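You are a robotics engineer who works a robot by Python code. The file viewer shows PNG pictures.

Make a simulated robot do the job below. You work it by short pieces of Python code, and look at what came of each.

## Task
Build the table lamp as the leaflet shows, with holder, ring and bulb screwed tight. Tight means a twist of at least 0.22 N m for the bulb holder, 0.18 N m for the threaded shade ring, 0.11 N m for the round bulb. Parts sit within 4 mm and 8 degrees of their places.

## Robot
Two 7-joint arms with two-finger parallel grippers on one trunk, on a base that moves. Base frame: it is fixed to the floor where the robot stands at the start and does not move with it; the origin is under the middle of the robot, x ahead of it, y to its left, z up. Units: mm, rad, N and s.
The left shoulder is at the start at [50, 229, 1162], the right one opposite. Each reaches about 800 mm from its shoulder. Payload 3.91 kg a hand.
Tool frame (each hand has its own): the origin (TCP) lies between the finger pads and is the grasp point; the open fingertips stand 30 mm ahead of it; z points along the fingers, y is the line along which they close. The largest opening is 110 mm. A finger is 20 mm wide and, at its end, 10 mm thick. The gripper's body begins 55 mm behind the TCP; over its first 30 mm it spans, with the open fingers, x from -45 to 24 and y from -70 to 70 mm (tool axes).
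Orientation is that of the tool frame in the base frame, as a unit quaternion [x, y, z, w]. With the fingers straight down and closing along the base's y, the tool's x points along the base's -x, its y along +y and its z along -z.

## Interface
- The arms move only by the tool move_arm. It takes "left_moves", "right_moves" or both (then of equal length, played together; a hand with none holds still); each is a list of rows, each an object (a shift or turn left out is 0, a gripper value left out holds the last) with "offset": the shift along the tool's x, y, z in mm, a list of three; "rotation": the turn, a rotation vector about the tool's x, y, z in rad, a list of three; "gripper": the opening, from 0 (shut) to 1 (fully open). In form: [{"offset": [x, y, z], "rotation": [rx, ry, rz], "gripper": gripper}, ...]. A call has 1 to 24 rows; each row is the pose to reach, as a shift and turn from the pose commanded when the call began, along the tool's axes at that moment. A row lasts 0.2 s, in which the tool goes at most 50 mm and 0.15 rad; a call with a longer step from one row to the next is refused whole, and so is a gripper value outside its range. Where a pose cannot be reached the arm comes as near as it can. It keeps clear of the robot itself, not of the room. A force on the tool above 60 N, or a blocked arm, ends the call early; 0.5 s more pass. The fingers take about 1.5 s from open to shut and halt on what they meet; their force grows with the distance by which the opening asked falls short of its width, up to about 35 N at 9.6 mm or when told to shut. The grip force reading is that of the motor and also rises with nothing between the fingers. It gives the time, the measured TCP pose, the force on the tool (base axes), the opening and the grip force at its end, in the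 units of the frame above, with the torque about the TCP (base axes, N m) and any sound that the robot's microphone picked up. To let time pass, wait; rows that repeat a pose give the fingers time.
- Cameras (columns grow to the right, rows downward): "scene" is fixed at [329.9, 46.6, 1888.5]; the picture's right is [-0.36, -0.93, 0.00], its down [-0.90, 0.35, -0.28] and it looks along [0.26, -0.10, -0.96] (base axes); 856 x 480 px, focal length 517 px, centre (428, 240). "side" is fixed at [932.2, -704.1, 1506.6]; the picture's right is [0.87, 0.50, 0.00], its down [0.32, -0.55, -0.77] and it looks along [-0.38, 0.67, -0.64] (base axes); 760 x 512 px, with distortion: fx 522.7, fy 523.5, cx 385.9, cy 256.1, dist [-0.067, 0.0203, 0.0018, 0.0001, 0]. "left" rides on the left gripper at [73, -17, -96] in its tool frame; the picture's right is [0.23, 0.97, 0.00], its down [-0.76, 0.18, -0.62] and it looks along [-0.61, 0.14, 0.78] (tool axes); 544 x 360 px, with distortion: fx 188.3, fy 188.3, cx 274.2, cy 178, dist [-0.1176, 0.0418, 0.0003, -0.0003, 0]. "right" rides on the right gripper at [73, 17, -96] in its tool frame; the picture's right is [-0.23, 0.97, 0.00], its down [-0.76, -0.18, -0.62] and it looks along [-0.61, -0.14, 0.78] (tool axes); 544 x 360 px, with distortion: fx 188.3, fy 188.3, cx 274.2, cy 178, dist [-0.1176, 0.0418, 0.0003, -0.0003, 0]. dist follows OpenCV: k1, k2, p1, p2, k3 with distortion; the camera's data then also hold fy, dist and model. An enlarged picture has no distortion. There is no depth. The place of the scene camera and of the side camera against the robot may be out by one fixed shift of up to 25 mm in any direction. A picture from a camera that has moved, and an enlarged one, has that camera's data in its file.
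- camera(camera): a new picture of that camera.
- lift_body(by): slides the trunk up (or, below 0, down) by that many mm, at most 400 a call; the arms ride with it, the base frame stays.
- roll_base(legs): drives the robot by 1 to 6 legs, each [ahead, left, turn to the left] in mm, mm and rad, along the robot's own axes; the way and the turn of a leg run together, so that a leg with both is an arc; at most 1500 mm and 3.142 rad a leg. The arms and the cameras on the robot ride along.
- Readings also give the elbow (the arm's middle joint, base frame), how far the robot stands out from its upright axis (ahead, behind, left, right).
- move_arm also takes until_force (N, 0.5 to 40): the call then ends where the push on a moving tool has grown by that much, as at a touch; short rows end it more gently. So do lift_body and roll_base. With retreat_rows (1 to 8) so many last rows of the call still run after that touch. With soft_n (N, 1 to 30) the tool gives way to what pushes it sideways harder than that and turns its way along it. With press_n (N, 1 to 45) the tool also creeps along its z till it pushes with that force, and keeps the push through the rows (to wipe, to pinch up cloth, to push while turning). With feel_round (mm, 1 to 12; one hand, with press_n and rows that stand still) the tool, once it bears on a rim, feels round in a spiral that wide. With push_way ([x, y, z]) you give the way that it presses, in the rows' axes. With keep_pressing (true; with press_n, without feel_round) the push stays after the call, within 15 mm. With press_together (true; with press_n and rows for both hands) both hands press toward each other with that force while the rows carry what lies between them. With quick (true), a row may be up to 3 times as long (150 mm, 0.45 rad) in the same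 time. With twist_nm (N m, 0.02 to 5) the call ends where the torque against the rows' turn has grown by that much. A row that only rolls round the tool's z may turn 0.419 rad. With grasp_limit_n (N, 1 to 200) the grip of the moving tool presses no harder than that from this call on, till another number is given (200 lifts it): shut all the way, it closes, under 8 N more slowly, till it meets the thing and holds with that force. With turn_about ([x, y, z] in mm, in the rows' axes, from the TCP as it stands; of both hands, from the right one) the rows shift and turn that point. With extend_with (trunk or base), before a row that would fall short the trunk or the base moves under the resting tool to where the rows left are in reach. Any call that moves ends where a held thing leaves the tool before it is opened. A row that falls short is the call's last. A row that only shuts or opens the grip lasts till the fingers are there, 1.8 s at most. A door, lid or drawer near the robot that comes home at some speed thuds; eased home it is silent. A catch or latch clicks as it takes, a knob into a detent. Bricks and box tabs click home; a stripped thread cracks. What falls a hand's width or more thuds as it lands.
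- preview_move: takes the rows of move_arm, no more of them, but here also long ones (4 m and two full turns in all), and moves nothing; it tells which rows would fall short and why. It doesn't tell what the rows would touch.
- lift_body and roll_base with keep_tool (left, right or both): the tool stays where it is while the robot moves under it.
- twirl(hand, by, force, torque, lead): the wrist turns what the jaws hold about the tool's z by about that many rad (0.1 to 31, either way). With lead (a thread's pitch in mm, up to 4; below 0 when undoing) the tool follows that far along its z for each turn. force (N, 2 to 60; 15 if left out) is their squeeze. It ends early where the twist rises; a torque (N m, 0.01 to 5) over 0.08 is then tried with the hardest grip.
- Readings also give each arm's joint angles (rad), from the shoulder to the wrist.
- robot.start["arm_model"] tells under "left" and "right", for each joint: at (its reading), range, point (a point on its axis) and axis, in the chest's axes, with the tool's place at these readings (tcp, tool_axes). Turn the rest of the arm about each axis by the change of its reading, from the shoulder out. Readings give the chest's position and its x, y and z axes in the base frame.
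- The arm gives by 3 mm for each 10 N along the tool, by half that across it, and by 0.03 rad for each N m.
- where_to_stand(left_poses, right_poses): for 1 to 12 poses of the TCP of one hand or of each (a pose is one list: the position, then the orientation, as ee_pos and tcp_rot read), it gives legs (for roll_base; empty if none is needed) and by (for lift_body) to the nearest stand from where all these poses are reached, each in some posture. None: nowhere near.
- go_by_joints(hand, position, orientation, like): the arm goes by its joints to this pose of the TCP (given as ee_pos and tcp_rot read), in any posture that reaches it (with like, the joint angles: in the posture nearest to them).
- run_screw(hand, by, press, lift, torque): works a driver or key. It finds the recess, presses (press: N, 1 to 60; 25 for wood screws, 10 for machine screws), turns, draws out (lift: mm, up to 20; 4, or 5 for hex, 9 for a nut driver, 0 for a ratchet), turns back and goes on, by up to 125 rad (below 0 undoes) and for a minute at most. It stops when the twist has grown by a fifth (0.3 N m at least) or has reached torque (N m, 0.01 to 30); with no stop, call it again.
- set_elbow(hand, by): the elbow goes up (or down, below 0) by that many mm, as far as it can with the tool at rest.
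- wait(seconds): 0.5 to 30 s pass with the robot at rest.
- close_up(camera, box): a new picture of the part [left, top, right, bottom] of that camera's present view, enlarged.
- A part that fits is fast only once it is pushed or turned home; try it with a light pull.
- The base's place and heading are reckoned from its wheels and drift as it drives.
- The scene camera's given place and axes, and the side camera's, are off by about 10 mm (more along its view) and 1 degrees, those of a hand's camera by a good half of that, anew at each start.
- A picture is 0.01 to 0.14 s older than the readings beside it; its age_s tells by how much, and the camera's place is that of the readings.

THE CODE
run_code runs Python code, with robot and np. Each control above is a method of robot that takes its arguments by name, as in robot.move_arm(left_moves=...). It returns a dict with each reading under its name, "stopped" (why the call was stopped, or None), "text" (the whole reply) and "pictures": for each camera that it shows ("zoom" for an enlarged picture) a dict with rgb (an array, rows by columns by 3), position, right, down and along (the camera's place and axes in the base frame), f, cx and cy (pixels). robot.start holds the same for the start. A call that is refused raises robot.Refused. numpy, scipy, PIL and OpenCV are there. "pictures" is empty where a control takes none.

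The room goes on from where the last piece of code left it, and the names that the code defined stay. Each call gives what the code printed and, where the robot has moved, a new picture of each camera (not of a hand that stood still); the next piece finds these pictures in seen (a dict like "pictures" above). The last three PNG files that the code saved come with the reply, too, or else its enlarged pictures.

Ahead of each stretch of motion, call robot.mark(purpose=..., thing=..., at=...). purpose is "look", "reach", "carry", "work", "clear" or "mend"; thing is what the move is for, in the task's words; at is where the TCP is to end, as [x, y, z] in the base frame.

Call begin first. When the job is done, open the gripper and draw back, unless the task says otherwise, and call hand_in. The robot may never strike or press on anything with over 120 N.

Request:
begin()

```text
The code runs in /workdir/runs/start0.
time_s: 0.0
left_ee_pos: [261.4, 386.9, 1061.5]
left_tcp_rot: [0.0, 1.0, 0.0, 0.0]
left_force: [-0.1, -0.6, -0.3]
left_wrist_torque: [0.02, 0.0, -0.04]
left_finger_gap: 110.1
left_finger_force: 0.1
left_joint angles: [0.815, 1.902, -0.585, 2.325, -1.232, 1.599, -2.599]
left_elbow: [-6.2, 525.2, 1237.4]
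right_ee_pos: [359.8, -209.0, 1134.2]
right_tcp_rot: [0.0, 1.0, 0.0, -0.001]
right_force: [-0.6, -1.1, 0.8]
right_wrist_torque: [-0.02, 0.02, 0.01]
right_finger_gap: 109.8
right_finger_force: 0.0
right_joint angles: [1.674, 0.888, -1.11, 2.049, -1.241, 2.011, -1.892]
right_elbow: [259.0, -456.5, 1193.4]
trunk travel left (down, up): [-382.0, 121.0]
robot x, y, heading: [-2.3, -1.9, -0.001]
stands out: [405.0, 295.0, 596.0, 527.0]
chest position: [0.9, -1.1, 1163.1]
chest axes: [[1.0, 0.0, 0.0], [0.0, 1.0, 0.0], [0.0, 0.0, 1.0]]
at 0 s; pictures: scene, right, left, side
```

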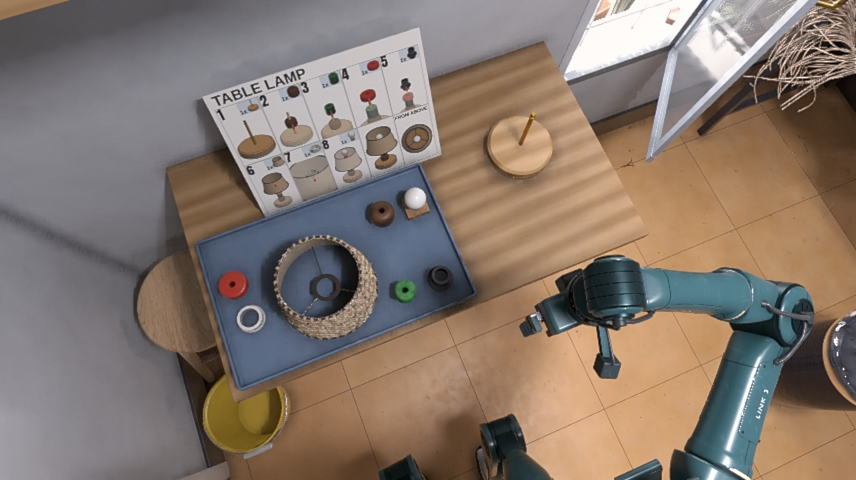

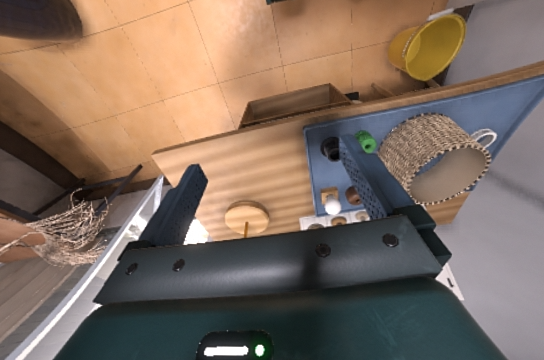

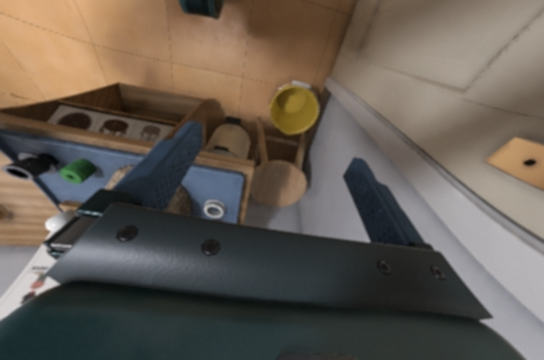

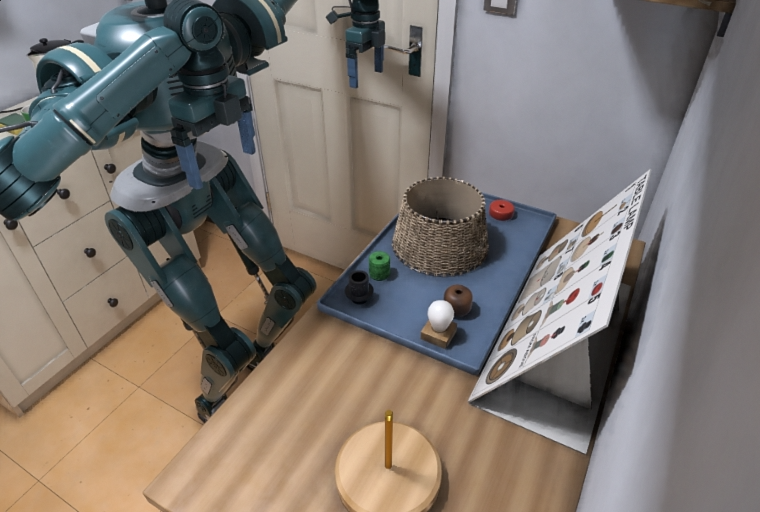

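```python
from PIL import Image
def save(r,name,key='zoom'):
    p=r['pictures'][key]
    Image.fromarray(p['rgb']).save(name)
    return p
p=save(robot.close_up(camera='scene',box=[195,20,455,220]),'a.png')
print(p['rgb'].shape,{k:v for k,v in p.items() if k!='rgb'})
p=save(robot.close_up(camera='scene',box=[205,70,335,170]),'b.png')
p=save(robot.close_up(camera='scene',box=[310,35,440,135]),'c.png')
print(robot.start.keys())
print({k:v for k,v in robot.start.items() if k!='pictures'})
```

```text
(480, 856, 3) {'position': array([ 329.9,   46.6, 1888.5]), 'right': array([-0.3603, -0.9328,  0.    ]), 'down': array([-0.8953,  0.3458, -0.2808]), 'along': array([ 0.2619, -0.1012, -0.9598]), 'f': 1239.9, 'cx': 675.2, 'cy': 528.0, 'age_s': 0.103}
dict_keys(['stopped', 'text', 'time_s', 'left_ee_pos', 'left_tcp_rot', 'left_force', 'left_wrist_torque', 'left_finger_gap', 'left_finger_force', 'left_joint angles', 'left_elbow', 'right_ee_pos', 'right_tcp_rot', 'right_force', 'right_wrist_torque', 'right_finger_gap', 'right_finger_force', 'right_joint angles', 'right_elbow', 'trunk travel left (down, up)', 'robot x, y, heading', 'stands out', 'chest position', 'chest axes', 'pictures', 'arm_model'])
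{'stopped': None, 'text': 'time_s: 0.0\nleft_ee_pos: [261.4, 386.9, 1061.5]\nleft_tcp_rot: [0.0, 1.0, 0.0, 0.0]\nleft_force: [-0.1, -0.6, -0.3]\nleft_wrist_torque: [0.02, 0.0, -0.04]\nleft_finger_gap: 110.1\nleft_finger_force: 0.1\nleft_joint angles: [0.815, 1.902, -0.585, 2.325, -1.232, 1.599, -2.599]\nleft_elbow: [-6.2, 525.2, 1237.4]\nright_ee_pos: [359.8, -209.0, 1134.2]\nright_tcp_rot: [0.0, 1.0, 0.0, -0.001]\nright_force: [-0.6, -1.1, 0.8]\nright_wrist_torque: [-0.02, 0.02, 0.01]\nright_finger_gap: 109.8\nright_finger_force: 0.0\nright_joint angles: [1.674, 0.888, -1.11, 2.049, -1.241, 2.011, -1.892]\nright_elbow: [259.0, -456.5, 1193.4]\ntrunk travel left (down, up): [-382.0, 121.0]\nrobot x, y, heading: [-2.3, -1.9, -0.001]\nstands out: [405.0, 295.0, 596.0, 527.0]\nchest position: [0.9, -1.1, 1163.1]\nchest axes: [[1.0, 0.0, 0.0], [0.0, 1.0, 0.0], [0.0, 0.0, 1.0]]', 'time_s': 0.0, 'left_ee_pos': [261.4, 386.9, 1061.5], 'left_tcp_rot': [0.0, 1.0, 0.0, 0.0], 'left_force': [-0.1, -0.6, -0.3], 'left_wrist_torque': [0.02, 0.0, -0.04], 'left_finger_gap': 110.1, 'left_finger_force': 0.1, 'left_joint angles': [0.815, 1.902, -0.585, 2.325, -1.232, 1.599, -2.599], 'left_elbow': [-6.2, 525.2, 1237.4], 'right_ee_pos': [359.8, -209.0, 1134.2], 'right_tcp_rot': [0.0, 1.0, 0.0, -0.001], 'right_force': [-0.6, -1.1, 0.8], 'right_wrist_torque': [-0.02, 0.02, 0.01], 'right_finger_gap': 109.8, 'right_finger_force': 0.0, 'right_joint angles': [1.674, 0.888, -1.11, 2.049, -1.241, 2.011, -1.892], 'right_elbow': [259.0, -456.5, 1193.4], 'trunk travel left (down, up)': [-382.0, 121.0], 'robot x, y, heading': [-2.3, -1.9, -0.001], 'stands out': [405.0, 295.0, 596.0, 527.0], 'chest position': [0.9, -1.1, 1163.1], 'chest axes': [[1.0, 0.0, 0.0], [0.0, 1.0, 0.0], [0.0, 0.0, 1.0]], 'arm_model':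 {'left': {'at': [0.81524, 1.90206, -0.58486, 2.32513, -1.23133, 1.59942, -2.59827], 'range': [[-1.15192, 2.96706], [-0.40143, 2.56563], [-2.56563, 2.56563], [0.03491, 2.51327], [-2.86234, 2.86234], [-2.00713, 2.00713], [-3.00197, 3.00197]], 'point': [[50.0, 164.6, 0.0], [50.0, 229.0, 0.0], [28.0, 316.9, 20.7], [-4.4, 525.7, 74.1], [87.4, 492.4, 83.5], [261.9, 387.0, 89.4], [261.9, 387.0, 34.4]], 'axis': [[0.0, -1.0, 0.0], [0.6857, 0.0, 0.7279], [0.2367, -0.9456, -0.223], [0.1954, 0.2712, -0.9425], [-0.8557, 0.5167, -0.0287], [0.5169, 0.856, 0.0002], [-0.0001, -0.0002, 1.0]], 'slides': [False, False, False, False, False, False, False], 'tcp': [262.0, 387.0, -100.6], 'tool_axes': [[-1.0, -0.0001, -0.0001], [-0.0001, 1.0, 0.0002], [0.0001, 0.0002, -1.0]]}, 'right': {'at': [1.67325, 0.88907, -1.11073, 2.04884, -1.2411, 2.00992, -1.89229], 'range': [[-1.15192, 2.96706], [-0.40143, 2.56563], [-2.56563, 2.56563], [0.03491, 2.51327], [-2.86234, 2.86234], [-2.00713, 2.00713], [-3.00197, 3.00197]], 'point': [[50.0, -164.6, 0.0], [50.0, -229.0, 0.0], [108.3, -301.2, 6.0], [257.2, -458.4, 30.2], [301.8, -384.6, 77.0], [360.1, -209.5, 163.8], [360.1, -209.4, 108.8]], 'axis': [[0.0, -1.0, 0.0], [0.1022, 0.0, -0.9948], [0.6268, -0.7765, 0.0644], [-0.4346, -0.2798, 0.8561], [0.2859, 0.8585, 0.4257], [-0.9488, 0.316, -0.0001], [0.0003, 0.0005, -1.0]], 'slides': [False, False, False, False, False, False, False], 'tcp': [360.1, -209.4, -26.2], 'tool_axes': [[-1.0, -0.0001, -0.0003], [-0.0001, 1.0, 0.0005], [0.0003, 0.0005, -1.0]]}}}
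at 0 s; pictures: a.png, b.png, c.png
```

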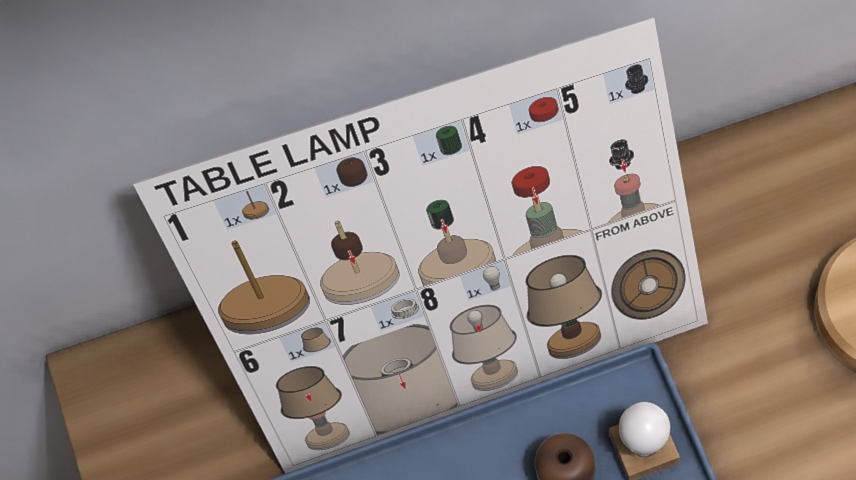

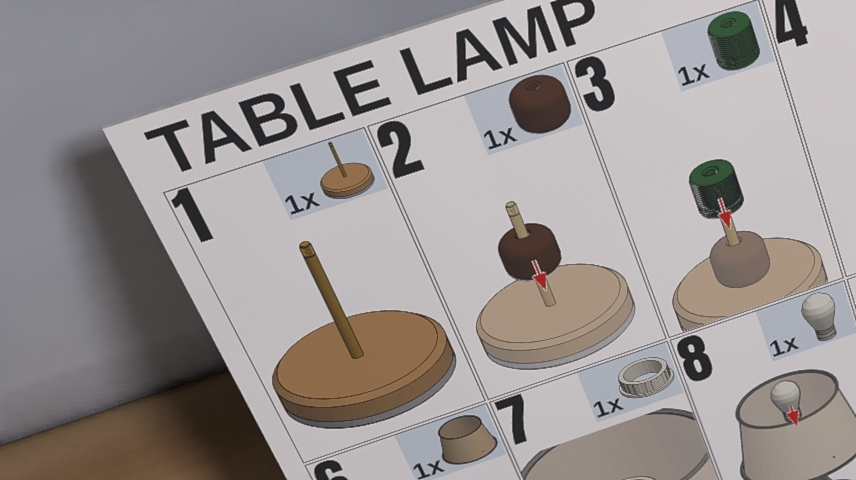

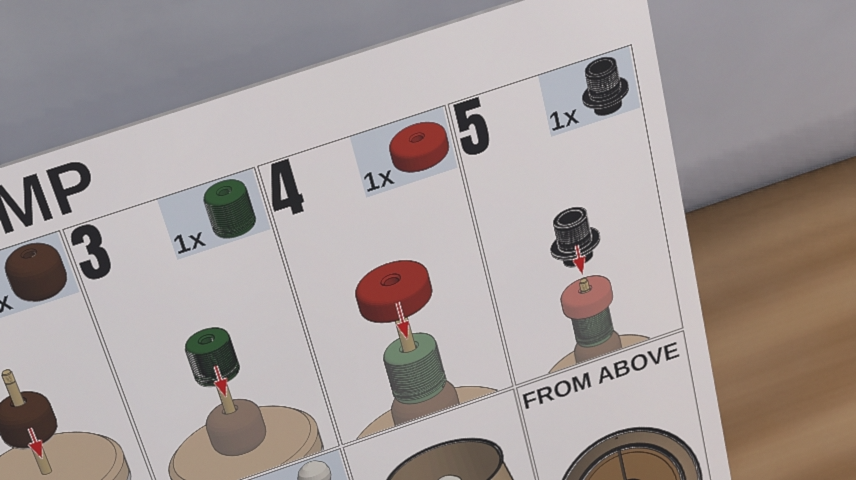

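```python
p=save(robot.close_up(camera='scene',box=[235,135,375,220]),'a.png')
p=save(robot.close_up(camera='scene',box=[325,100,455,185]),'b.png')
p=save(robot.close_up(camera='scene',box=[205,225,405,345]),'c.png')
```

```text
at 0 s; pictures: a.png, b.png, c.png
```

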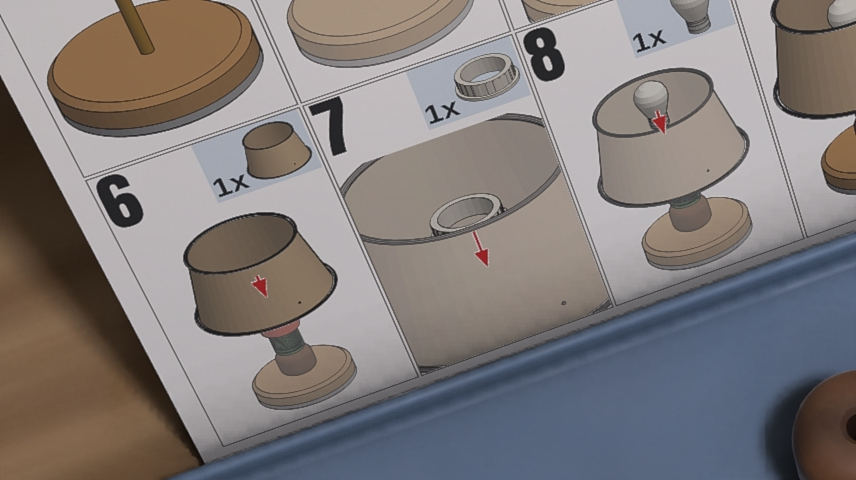

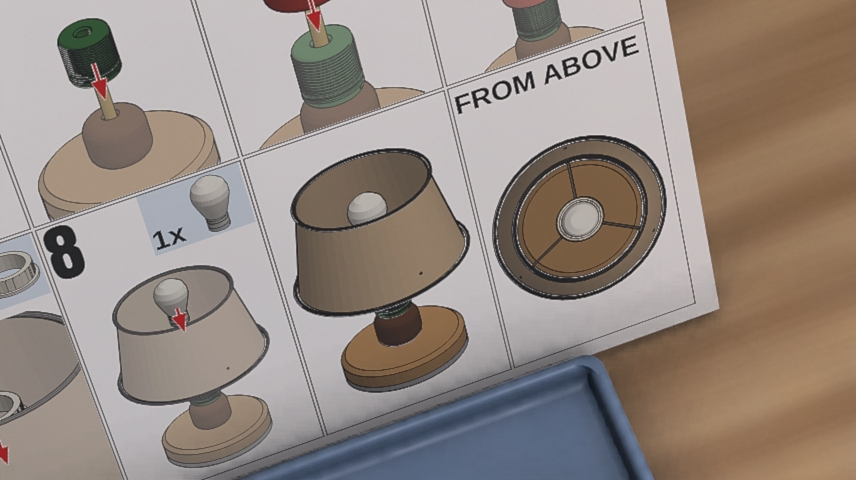

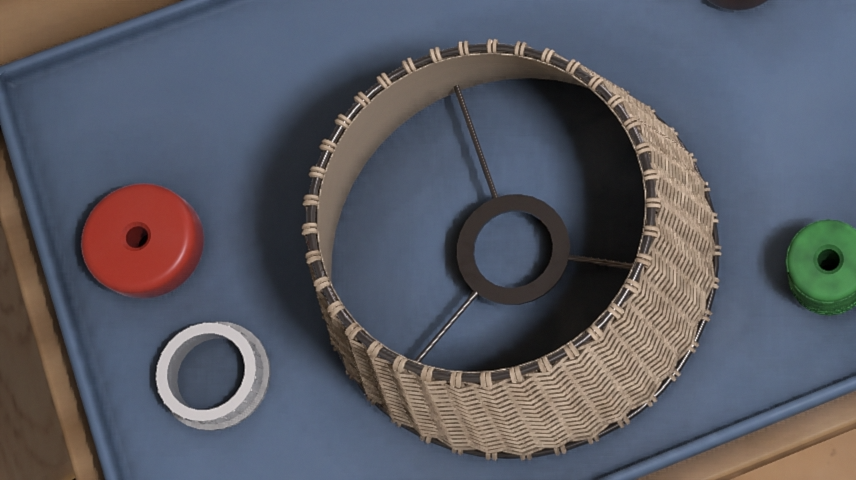

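```python
p=save(robot.close_up(camera='scene',box=[350,175,460,237]),'a.png')
p=save(robot.close_up(camera='scene',box=[370,250,480,312]),'b.png')
p=save(robot.close_up(camera='scene',box=[450,100,600,185]),'c.png')
```

```text
at 0 s; pictures: a.png, b.png, c.png
```

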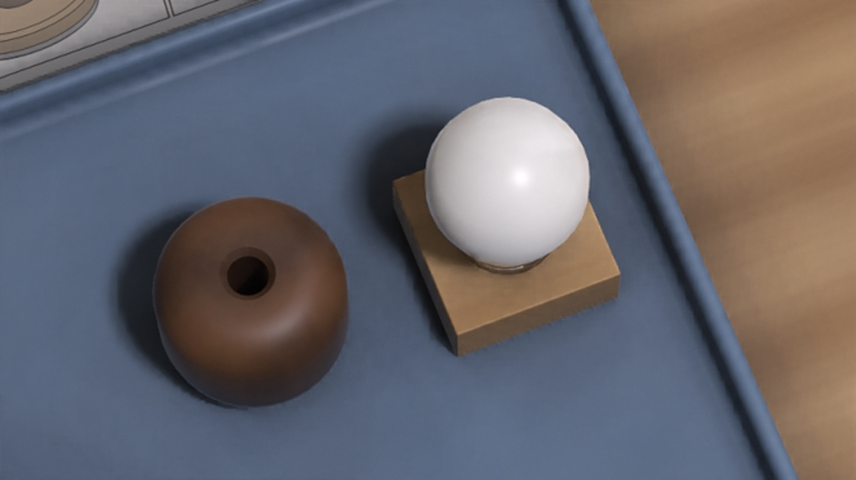

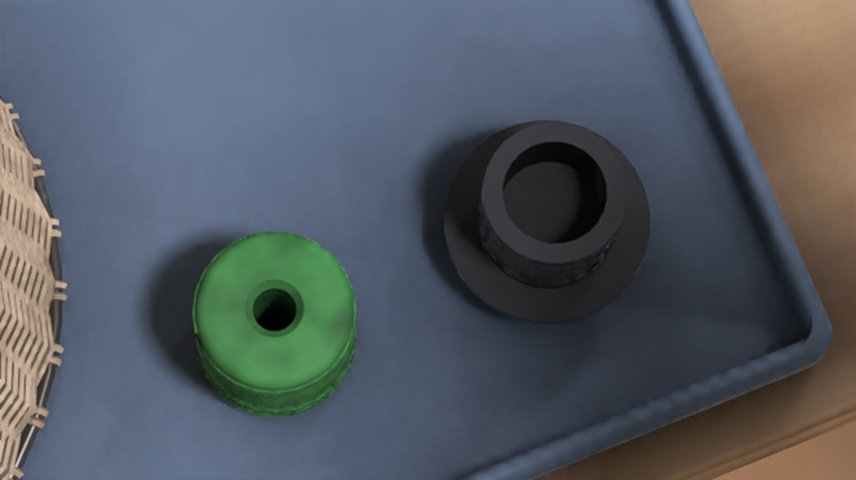

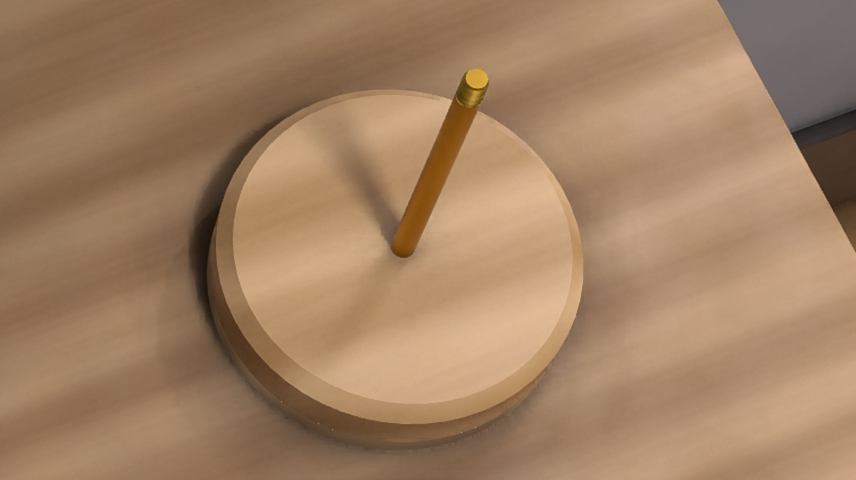

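```python
p=save(robot.close_up(camera='side',box=[330,240,490,355]),'a.png')
p=save(robot.close_up(camera='side',box=[370,165,540,285]),'b.png')
p=save(robot.close_up(camera='side',box=[305,398,475,512]),'c.png')
```

```text
at 0 s; pictures: a.png, b.png, c.png
```

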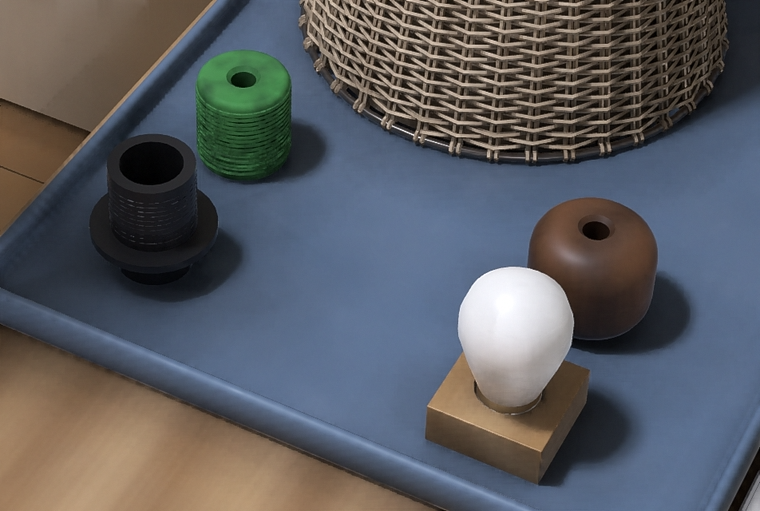

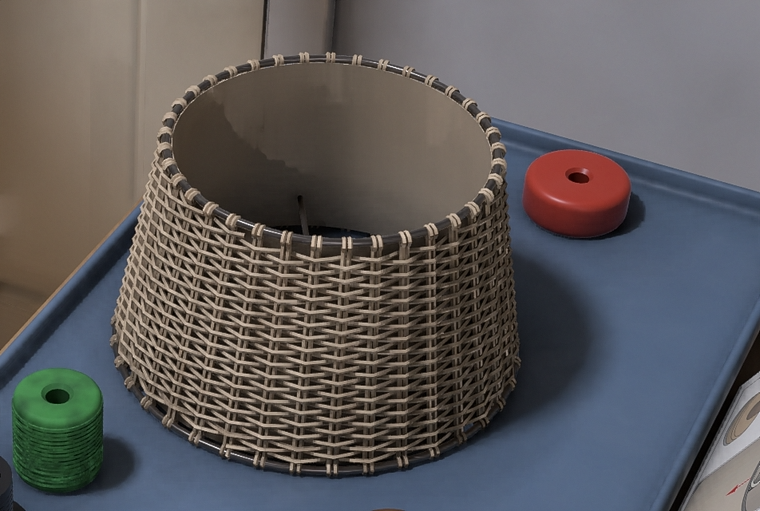

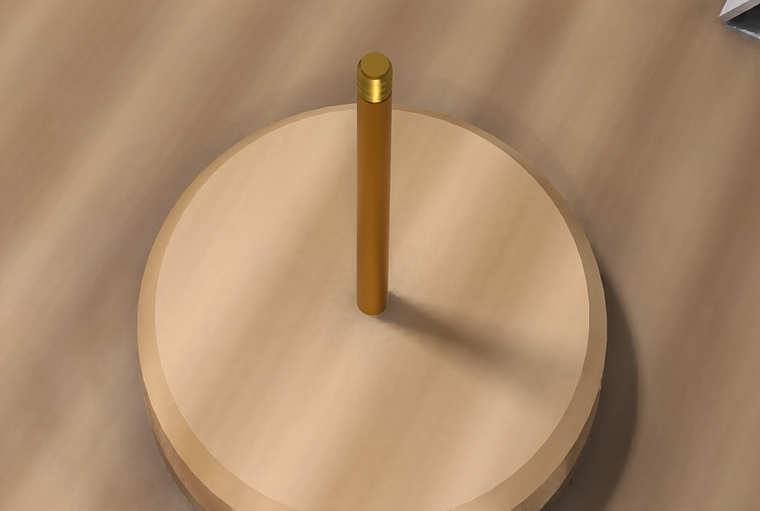

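```python
import cv2, pickle
from scipy.spatial.transform import Rotation as Rot
Z={}
def zoom(name,cam,box,fn=None):
    r=robot.close_up(camera=cam,box=[float(b) for b in box])
    p=r['pictures']['zoom']; p['cam']=cam; Z[name]=p
    if fn: Image.fromarray(p['rgb']).save(fn)
    return p
def ray(p,x,y):
    if 'dist' in p and p['dist'] is not None:
        K=np.array([[p['f'],0,p['cx']],[0,p.get('fy',p['f']),p['cy']],[0,0,1.]])
        u,v=cv2.undistortPointsIter(np.array([[[x,y]]],float),K,np.array(p['dist'],float),None,None,(cv2.TERM_CRITERIA_COUNT|cv2.TERM_CRITERIA_EPS,100,1e-9))[0,0]
    else:
        u,v=(x-p['cx'])/p['f'],(y-p['cy'])/p.get('fy',p['f'])
    d=np.array(p['along'])+u*np.array(p['right'])+v*np.array(p['down'])
    return np.array(p['position'],float),d/np.linalg.norm(d)
def tri(rays):
    A=np.zeros((3,3));b=np.zeros(3)
    for o,d in rays:
        M=np.eye(3)-np.outer(d,d);A+=M;b+=M@o
    X=np.linalg.solve(A,b)
    return X,[float(np.linalg.norm(np.cross(X-o,d))) for o,d in rays]
zoom('sc_bb','scene',[350,175,460,237]);zoom('sc_gh','scene',[370,250,480,312]);zoom('sc_base','scene',[450,100,600,185]);zoom('sc_sh','scene',[205,225,405,345])
zoom('si_a','side',[330,240,490,355]);zoom('si_sh','side',[370,165,540,285]);zoom('si_base','side',[305,398,475,512])
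print({k:v for k,v in Z['si_a'].items() if k!='rgb'})
for n,a,b in [('rodtop',('sc_base',476,77),('si_base',375,66)),('brown',('sc_bb',249,272),('si_a',596,227)),('green',('sc_gh',275,308),('si_a',243,78)),('holder',('sc_gh',554,192),('si_a',151,162)),('red',('sc_sh',137,236),('si_sh',580,176)),('bulb',('sc_bb',507,179),('si_a',516,323))]:
    print(n,tri([ray(Z[a[0]],*a[1:]),ray(Z[b[0]],*b[1:])]))
zoom('sc_R','scene',[500,265,640,345],'a.png')
zoom('si_R','side',[150,90,300,200],'b.png')
zoom('si_L','side',[310,10,430,100],'c.png')
```

```text
{'position': array([ 932.2, -704.1, 1506.6]), 'right': array([0.8667, 0.4988, 0.    ]), 'down': array([ 0.3183, -0.553 , -0.77  ]), 'along': array([-0.3841,  0.6674, -0.638 ]), 'f': 2317.4, 'cx': 272.3, 'cy': 71.3, 'age_s': 0.105, 'cam': 'side'}
rodtop (array([ 755.41282073, -363.75950949,  934.12980774]), [12.910347336333267, 12.910347336333183])
brown (array([705.0682711 ,  -3.8725497 , 828.51335937]), [14.876289459537453, 14.876289459537446])
green (array([523.74029696,   8.62058132, 825.70092883]), [15.253296028873814, 15.253296028873612])
holder (array([524.74134195, -72.05445442, 836.4167998 ]), [14.950466854947638, 14.950466854947559])
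red (array([668.9207399 , 346.58675482, 806.44732086]), [16.766609004162277, 16.76660900416245])
bulb (array([702.64674303, -80.29909965, 836.54795119]), [14.513480272188271, 14.513480272188334])
at 0 s; pictures: a.png, b.png, c.png
```

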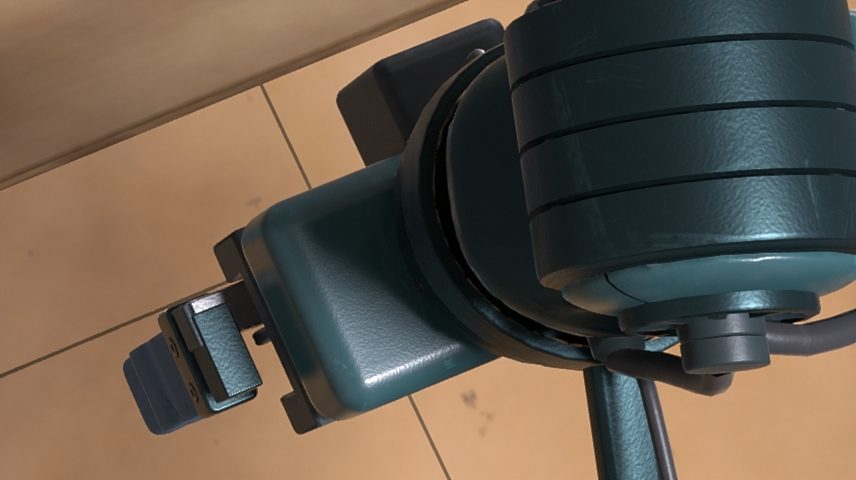

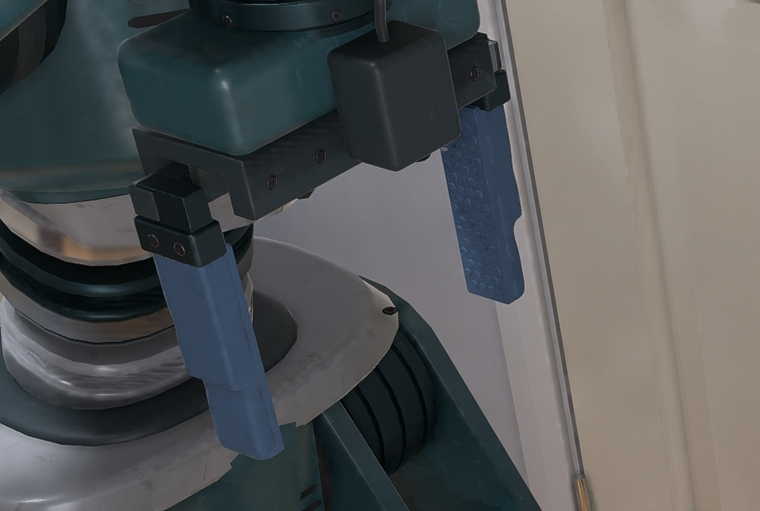

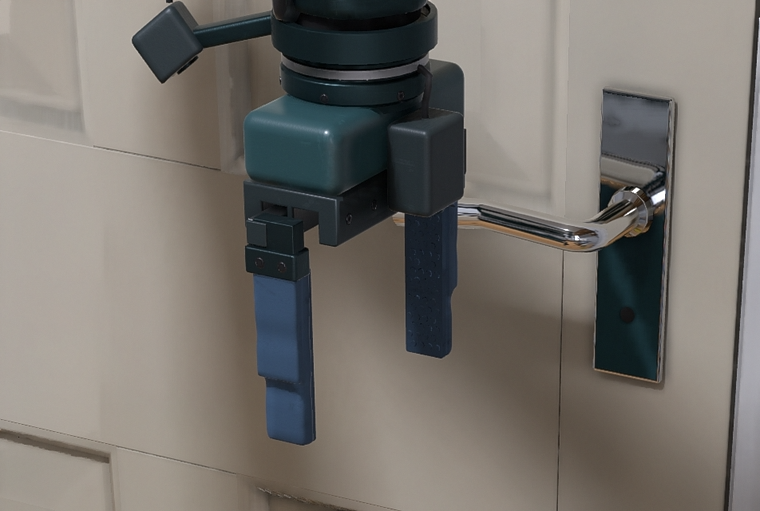

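```python
zoom('R0_a','right',[300,120,390,225],'a.png')
zoom('R0_base','right',[205,190,295,250],'b.png')
zoom('L0_a','left',[0,135,120,235],'c.png')
print({k:v for k,v in Z['R0_a'].items() if k!='rgb'})
print({k:v for k,v in robot.start['pictures']['right'].items() if k!='rgb'})
```

```text
{'position': array([ 287.4, -192.9, 1229.9]), 'right': array([ 2.280e-01,  9.737e-01, -1.000e-04]), 'down': array([ 0.7612, -0.1781,  0.6235]), 'along': array([ 0.6072, -0.1423, -0.7817]), 'f': 611.0, 'cx': 31.9, 'cy': 198.4, 'age_s': 0.107, 'cam': 'right'}
{'position': array([ 287.4, -192.9, 1229.9]), 'right': array([ 2.280e-01,  9.737e-01, -1.000e-04]), 'down': array([ 0.7612, -0.1781,  0.6235]), 'along': array([ 0.6072, -0.1423, -0.7817]), 'f': 188.3, 'cx': 274.2, 'cy': 178.0, 'fy': 188.3, 'dist': array([-0.1176,  0.0418,  0.0003, -0.0003,  0.    ]), 'model': 'radial', 'age_s': 0.107}
at 0 s; pictures: a.png, b.png, c.png
```

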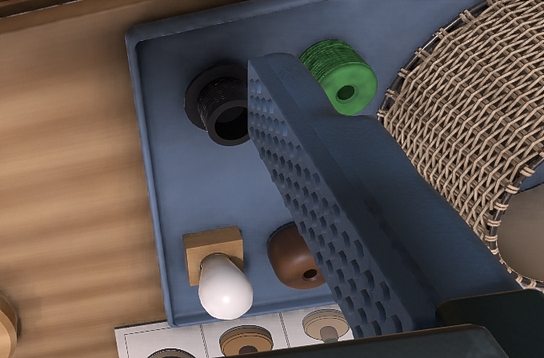

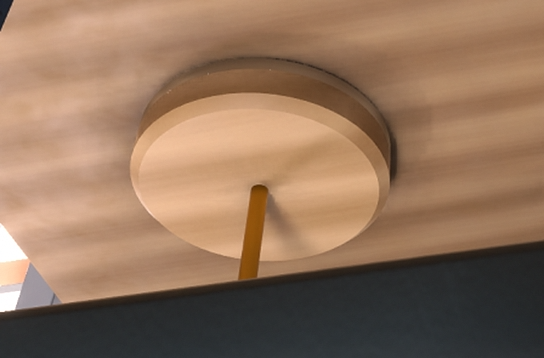

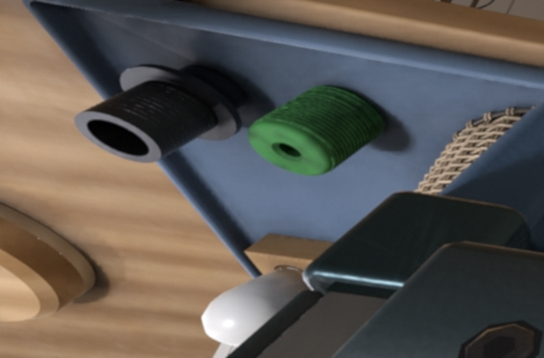

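```python
def montage(ps,fn,cols=2):
    h=max(p.shape[0] for p in ps);w=max(p.shape[1] for p in ps)
    rows=(len(ps)+cols-1)//cols
    M=np.zeros((rows*h,cols*w,3),np.uint8)
    for i,p in enumerate(ps):
        M[(i//cols)*h:(i//cols)*h+p.shape[0],(i%cols)*w:(i%cols)*w+p.shape[1]]=p
    Image.fromarray(M).save(fn)
def gam(im,g=0.6): return (255*(im/255.)**g).astype(np.uint8)
zoom('R0_f1','right',[140,140,230,200]);zoom('R0_f2','right',[305,118,395,178]);zoom('R0_b','right',[300,170,390,230]);zoom('R0_ring','right',[440,100,530,160])
montage([gam(Z[k]['rgb']) for k in ['R0_f1','R0_f2','R0_b','R0_ring']],'a.png')
zoom('L0_f1','left',[140,110,230,170]);zoom('L0_f2','left',[320,145,410,205]);zoom('L0_ring','left',[170,165,260,225]);zoom('L0_h','left',[4,140,94,200])
montage([gam(Z[k]['rgb']) for k in ['L0_f1','L0_f2','L0_ring','L0_h']],'b.png')
```

```text
at 0 s; pictures: a.png, b.png
```

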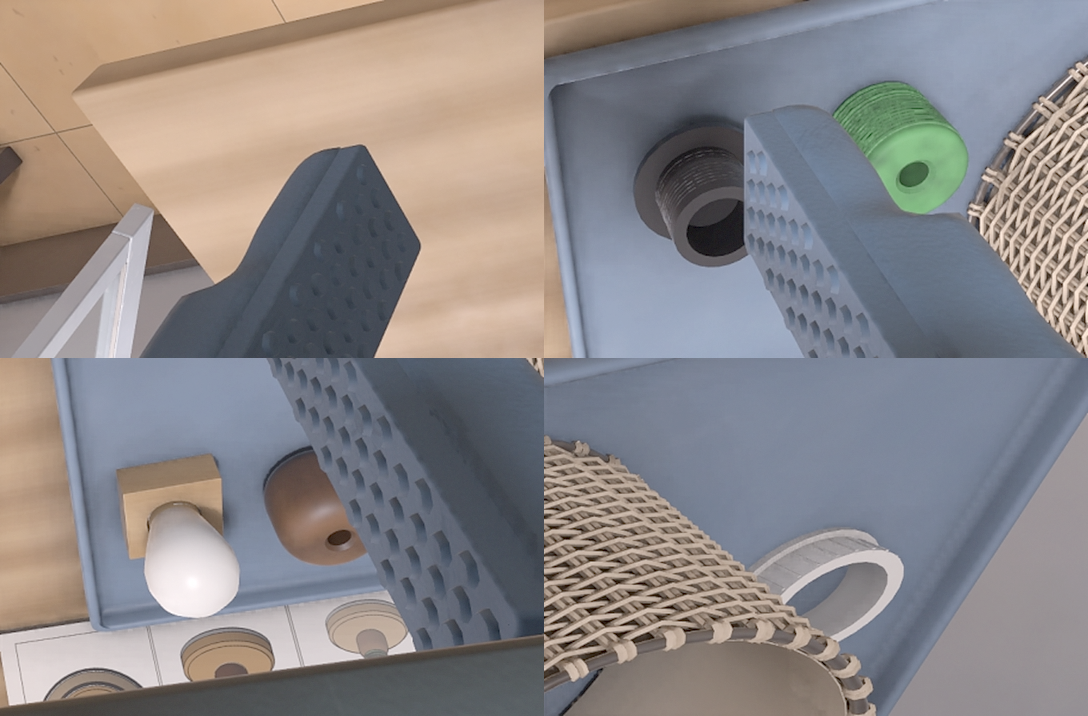

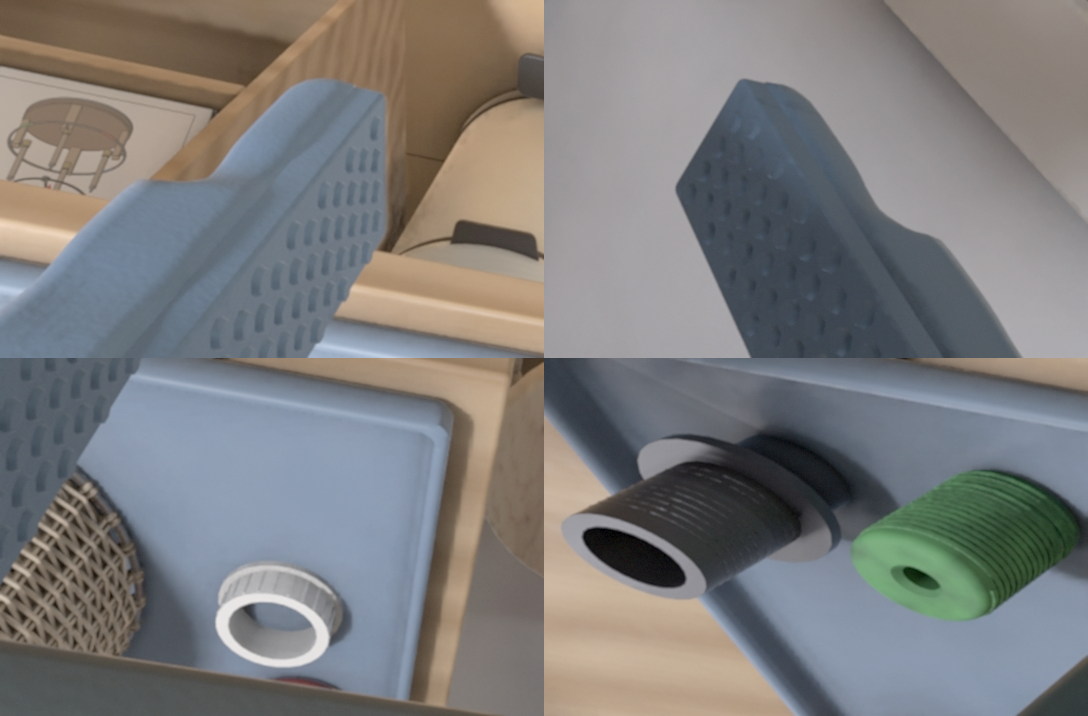

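```python
def cz(name,cam,x,y,fn=None,k=6):
    W,H={'scene':(856,480),'side':(760,512),'left':(544,360),'right':(544,360)}[cam]
    w,h=W/k,H/k
    l=min(max(x-w/2,0),W-w);t=min(max(y-h/2,0),H-h)
    return zoom(name,cam,[l,t,l+w,t+h],fn)
cz('sc_tc','scene',647,233);cz('si_tc','side',145,494)
cz('sc_l1','scene',420,28);cz('si_l1','side',608,326)
montage([Z[k]['rgb'] for k in ['sc_tc','si_tc','sc_l1','si_l1']],'a.png')
cz('sc_l2','scene',201,96);cz('si_l2','side',650,170)
cz('sc_l3','scene',441,155);cz('si_l3','side',470,400)
montage([Z[k]['rgb'] for k in ['sc_l2','si_l2','sc_l3','si_l3']],'b.png')
cz('si_h','side',368,280);cz('si_b','side',445,315);cz('si_r','side',502,210);cz('sc_rr','scene',240,302)
montage([gam(Z[k]['rgb']) for k in ['si_h','si_b','si_r','sc_rr']],'c.png')
```

```text
at 0 s; pictures: a.png, b.png, c.png
```

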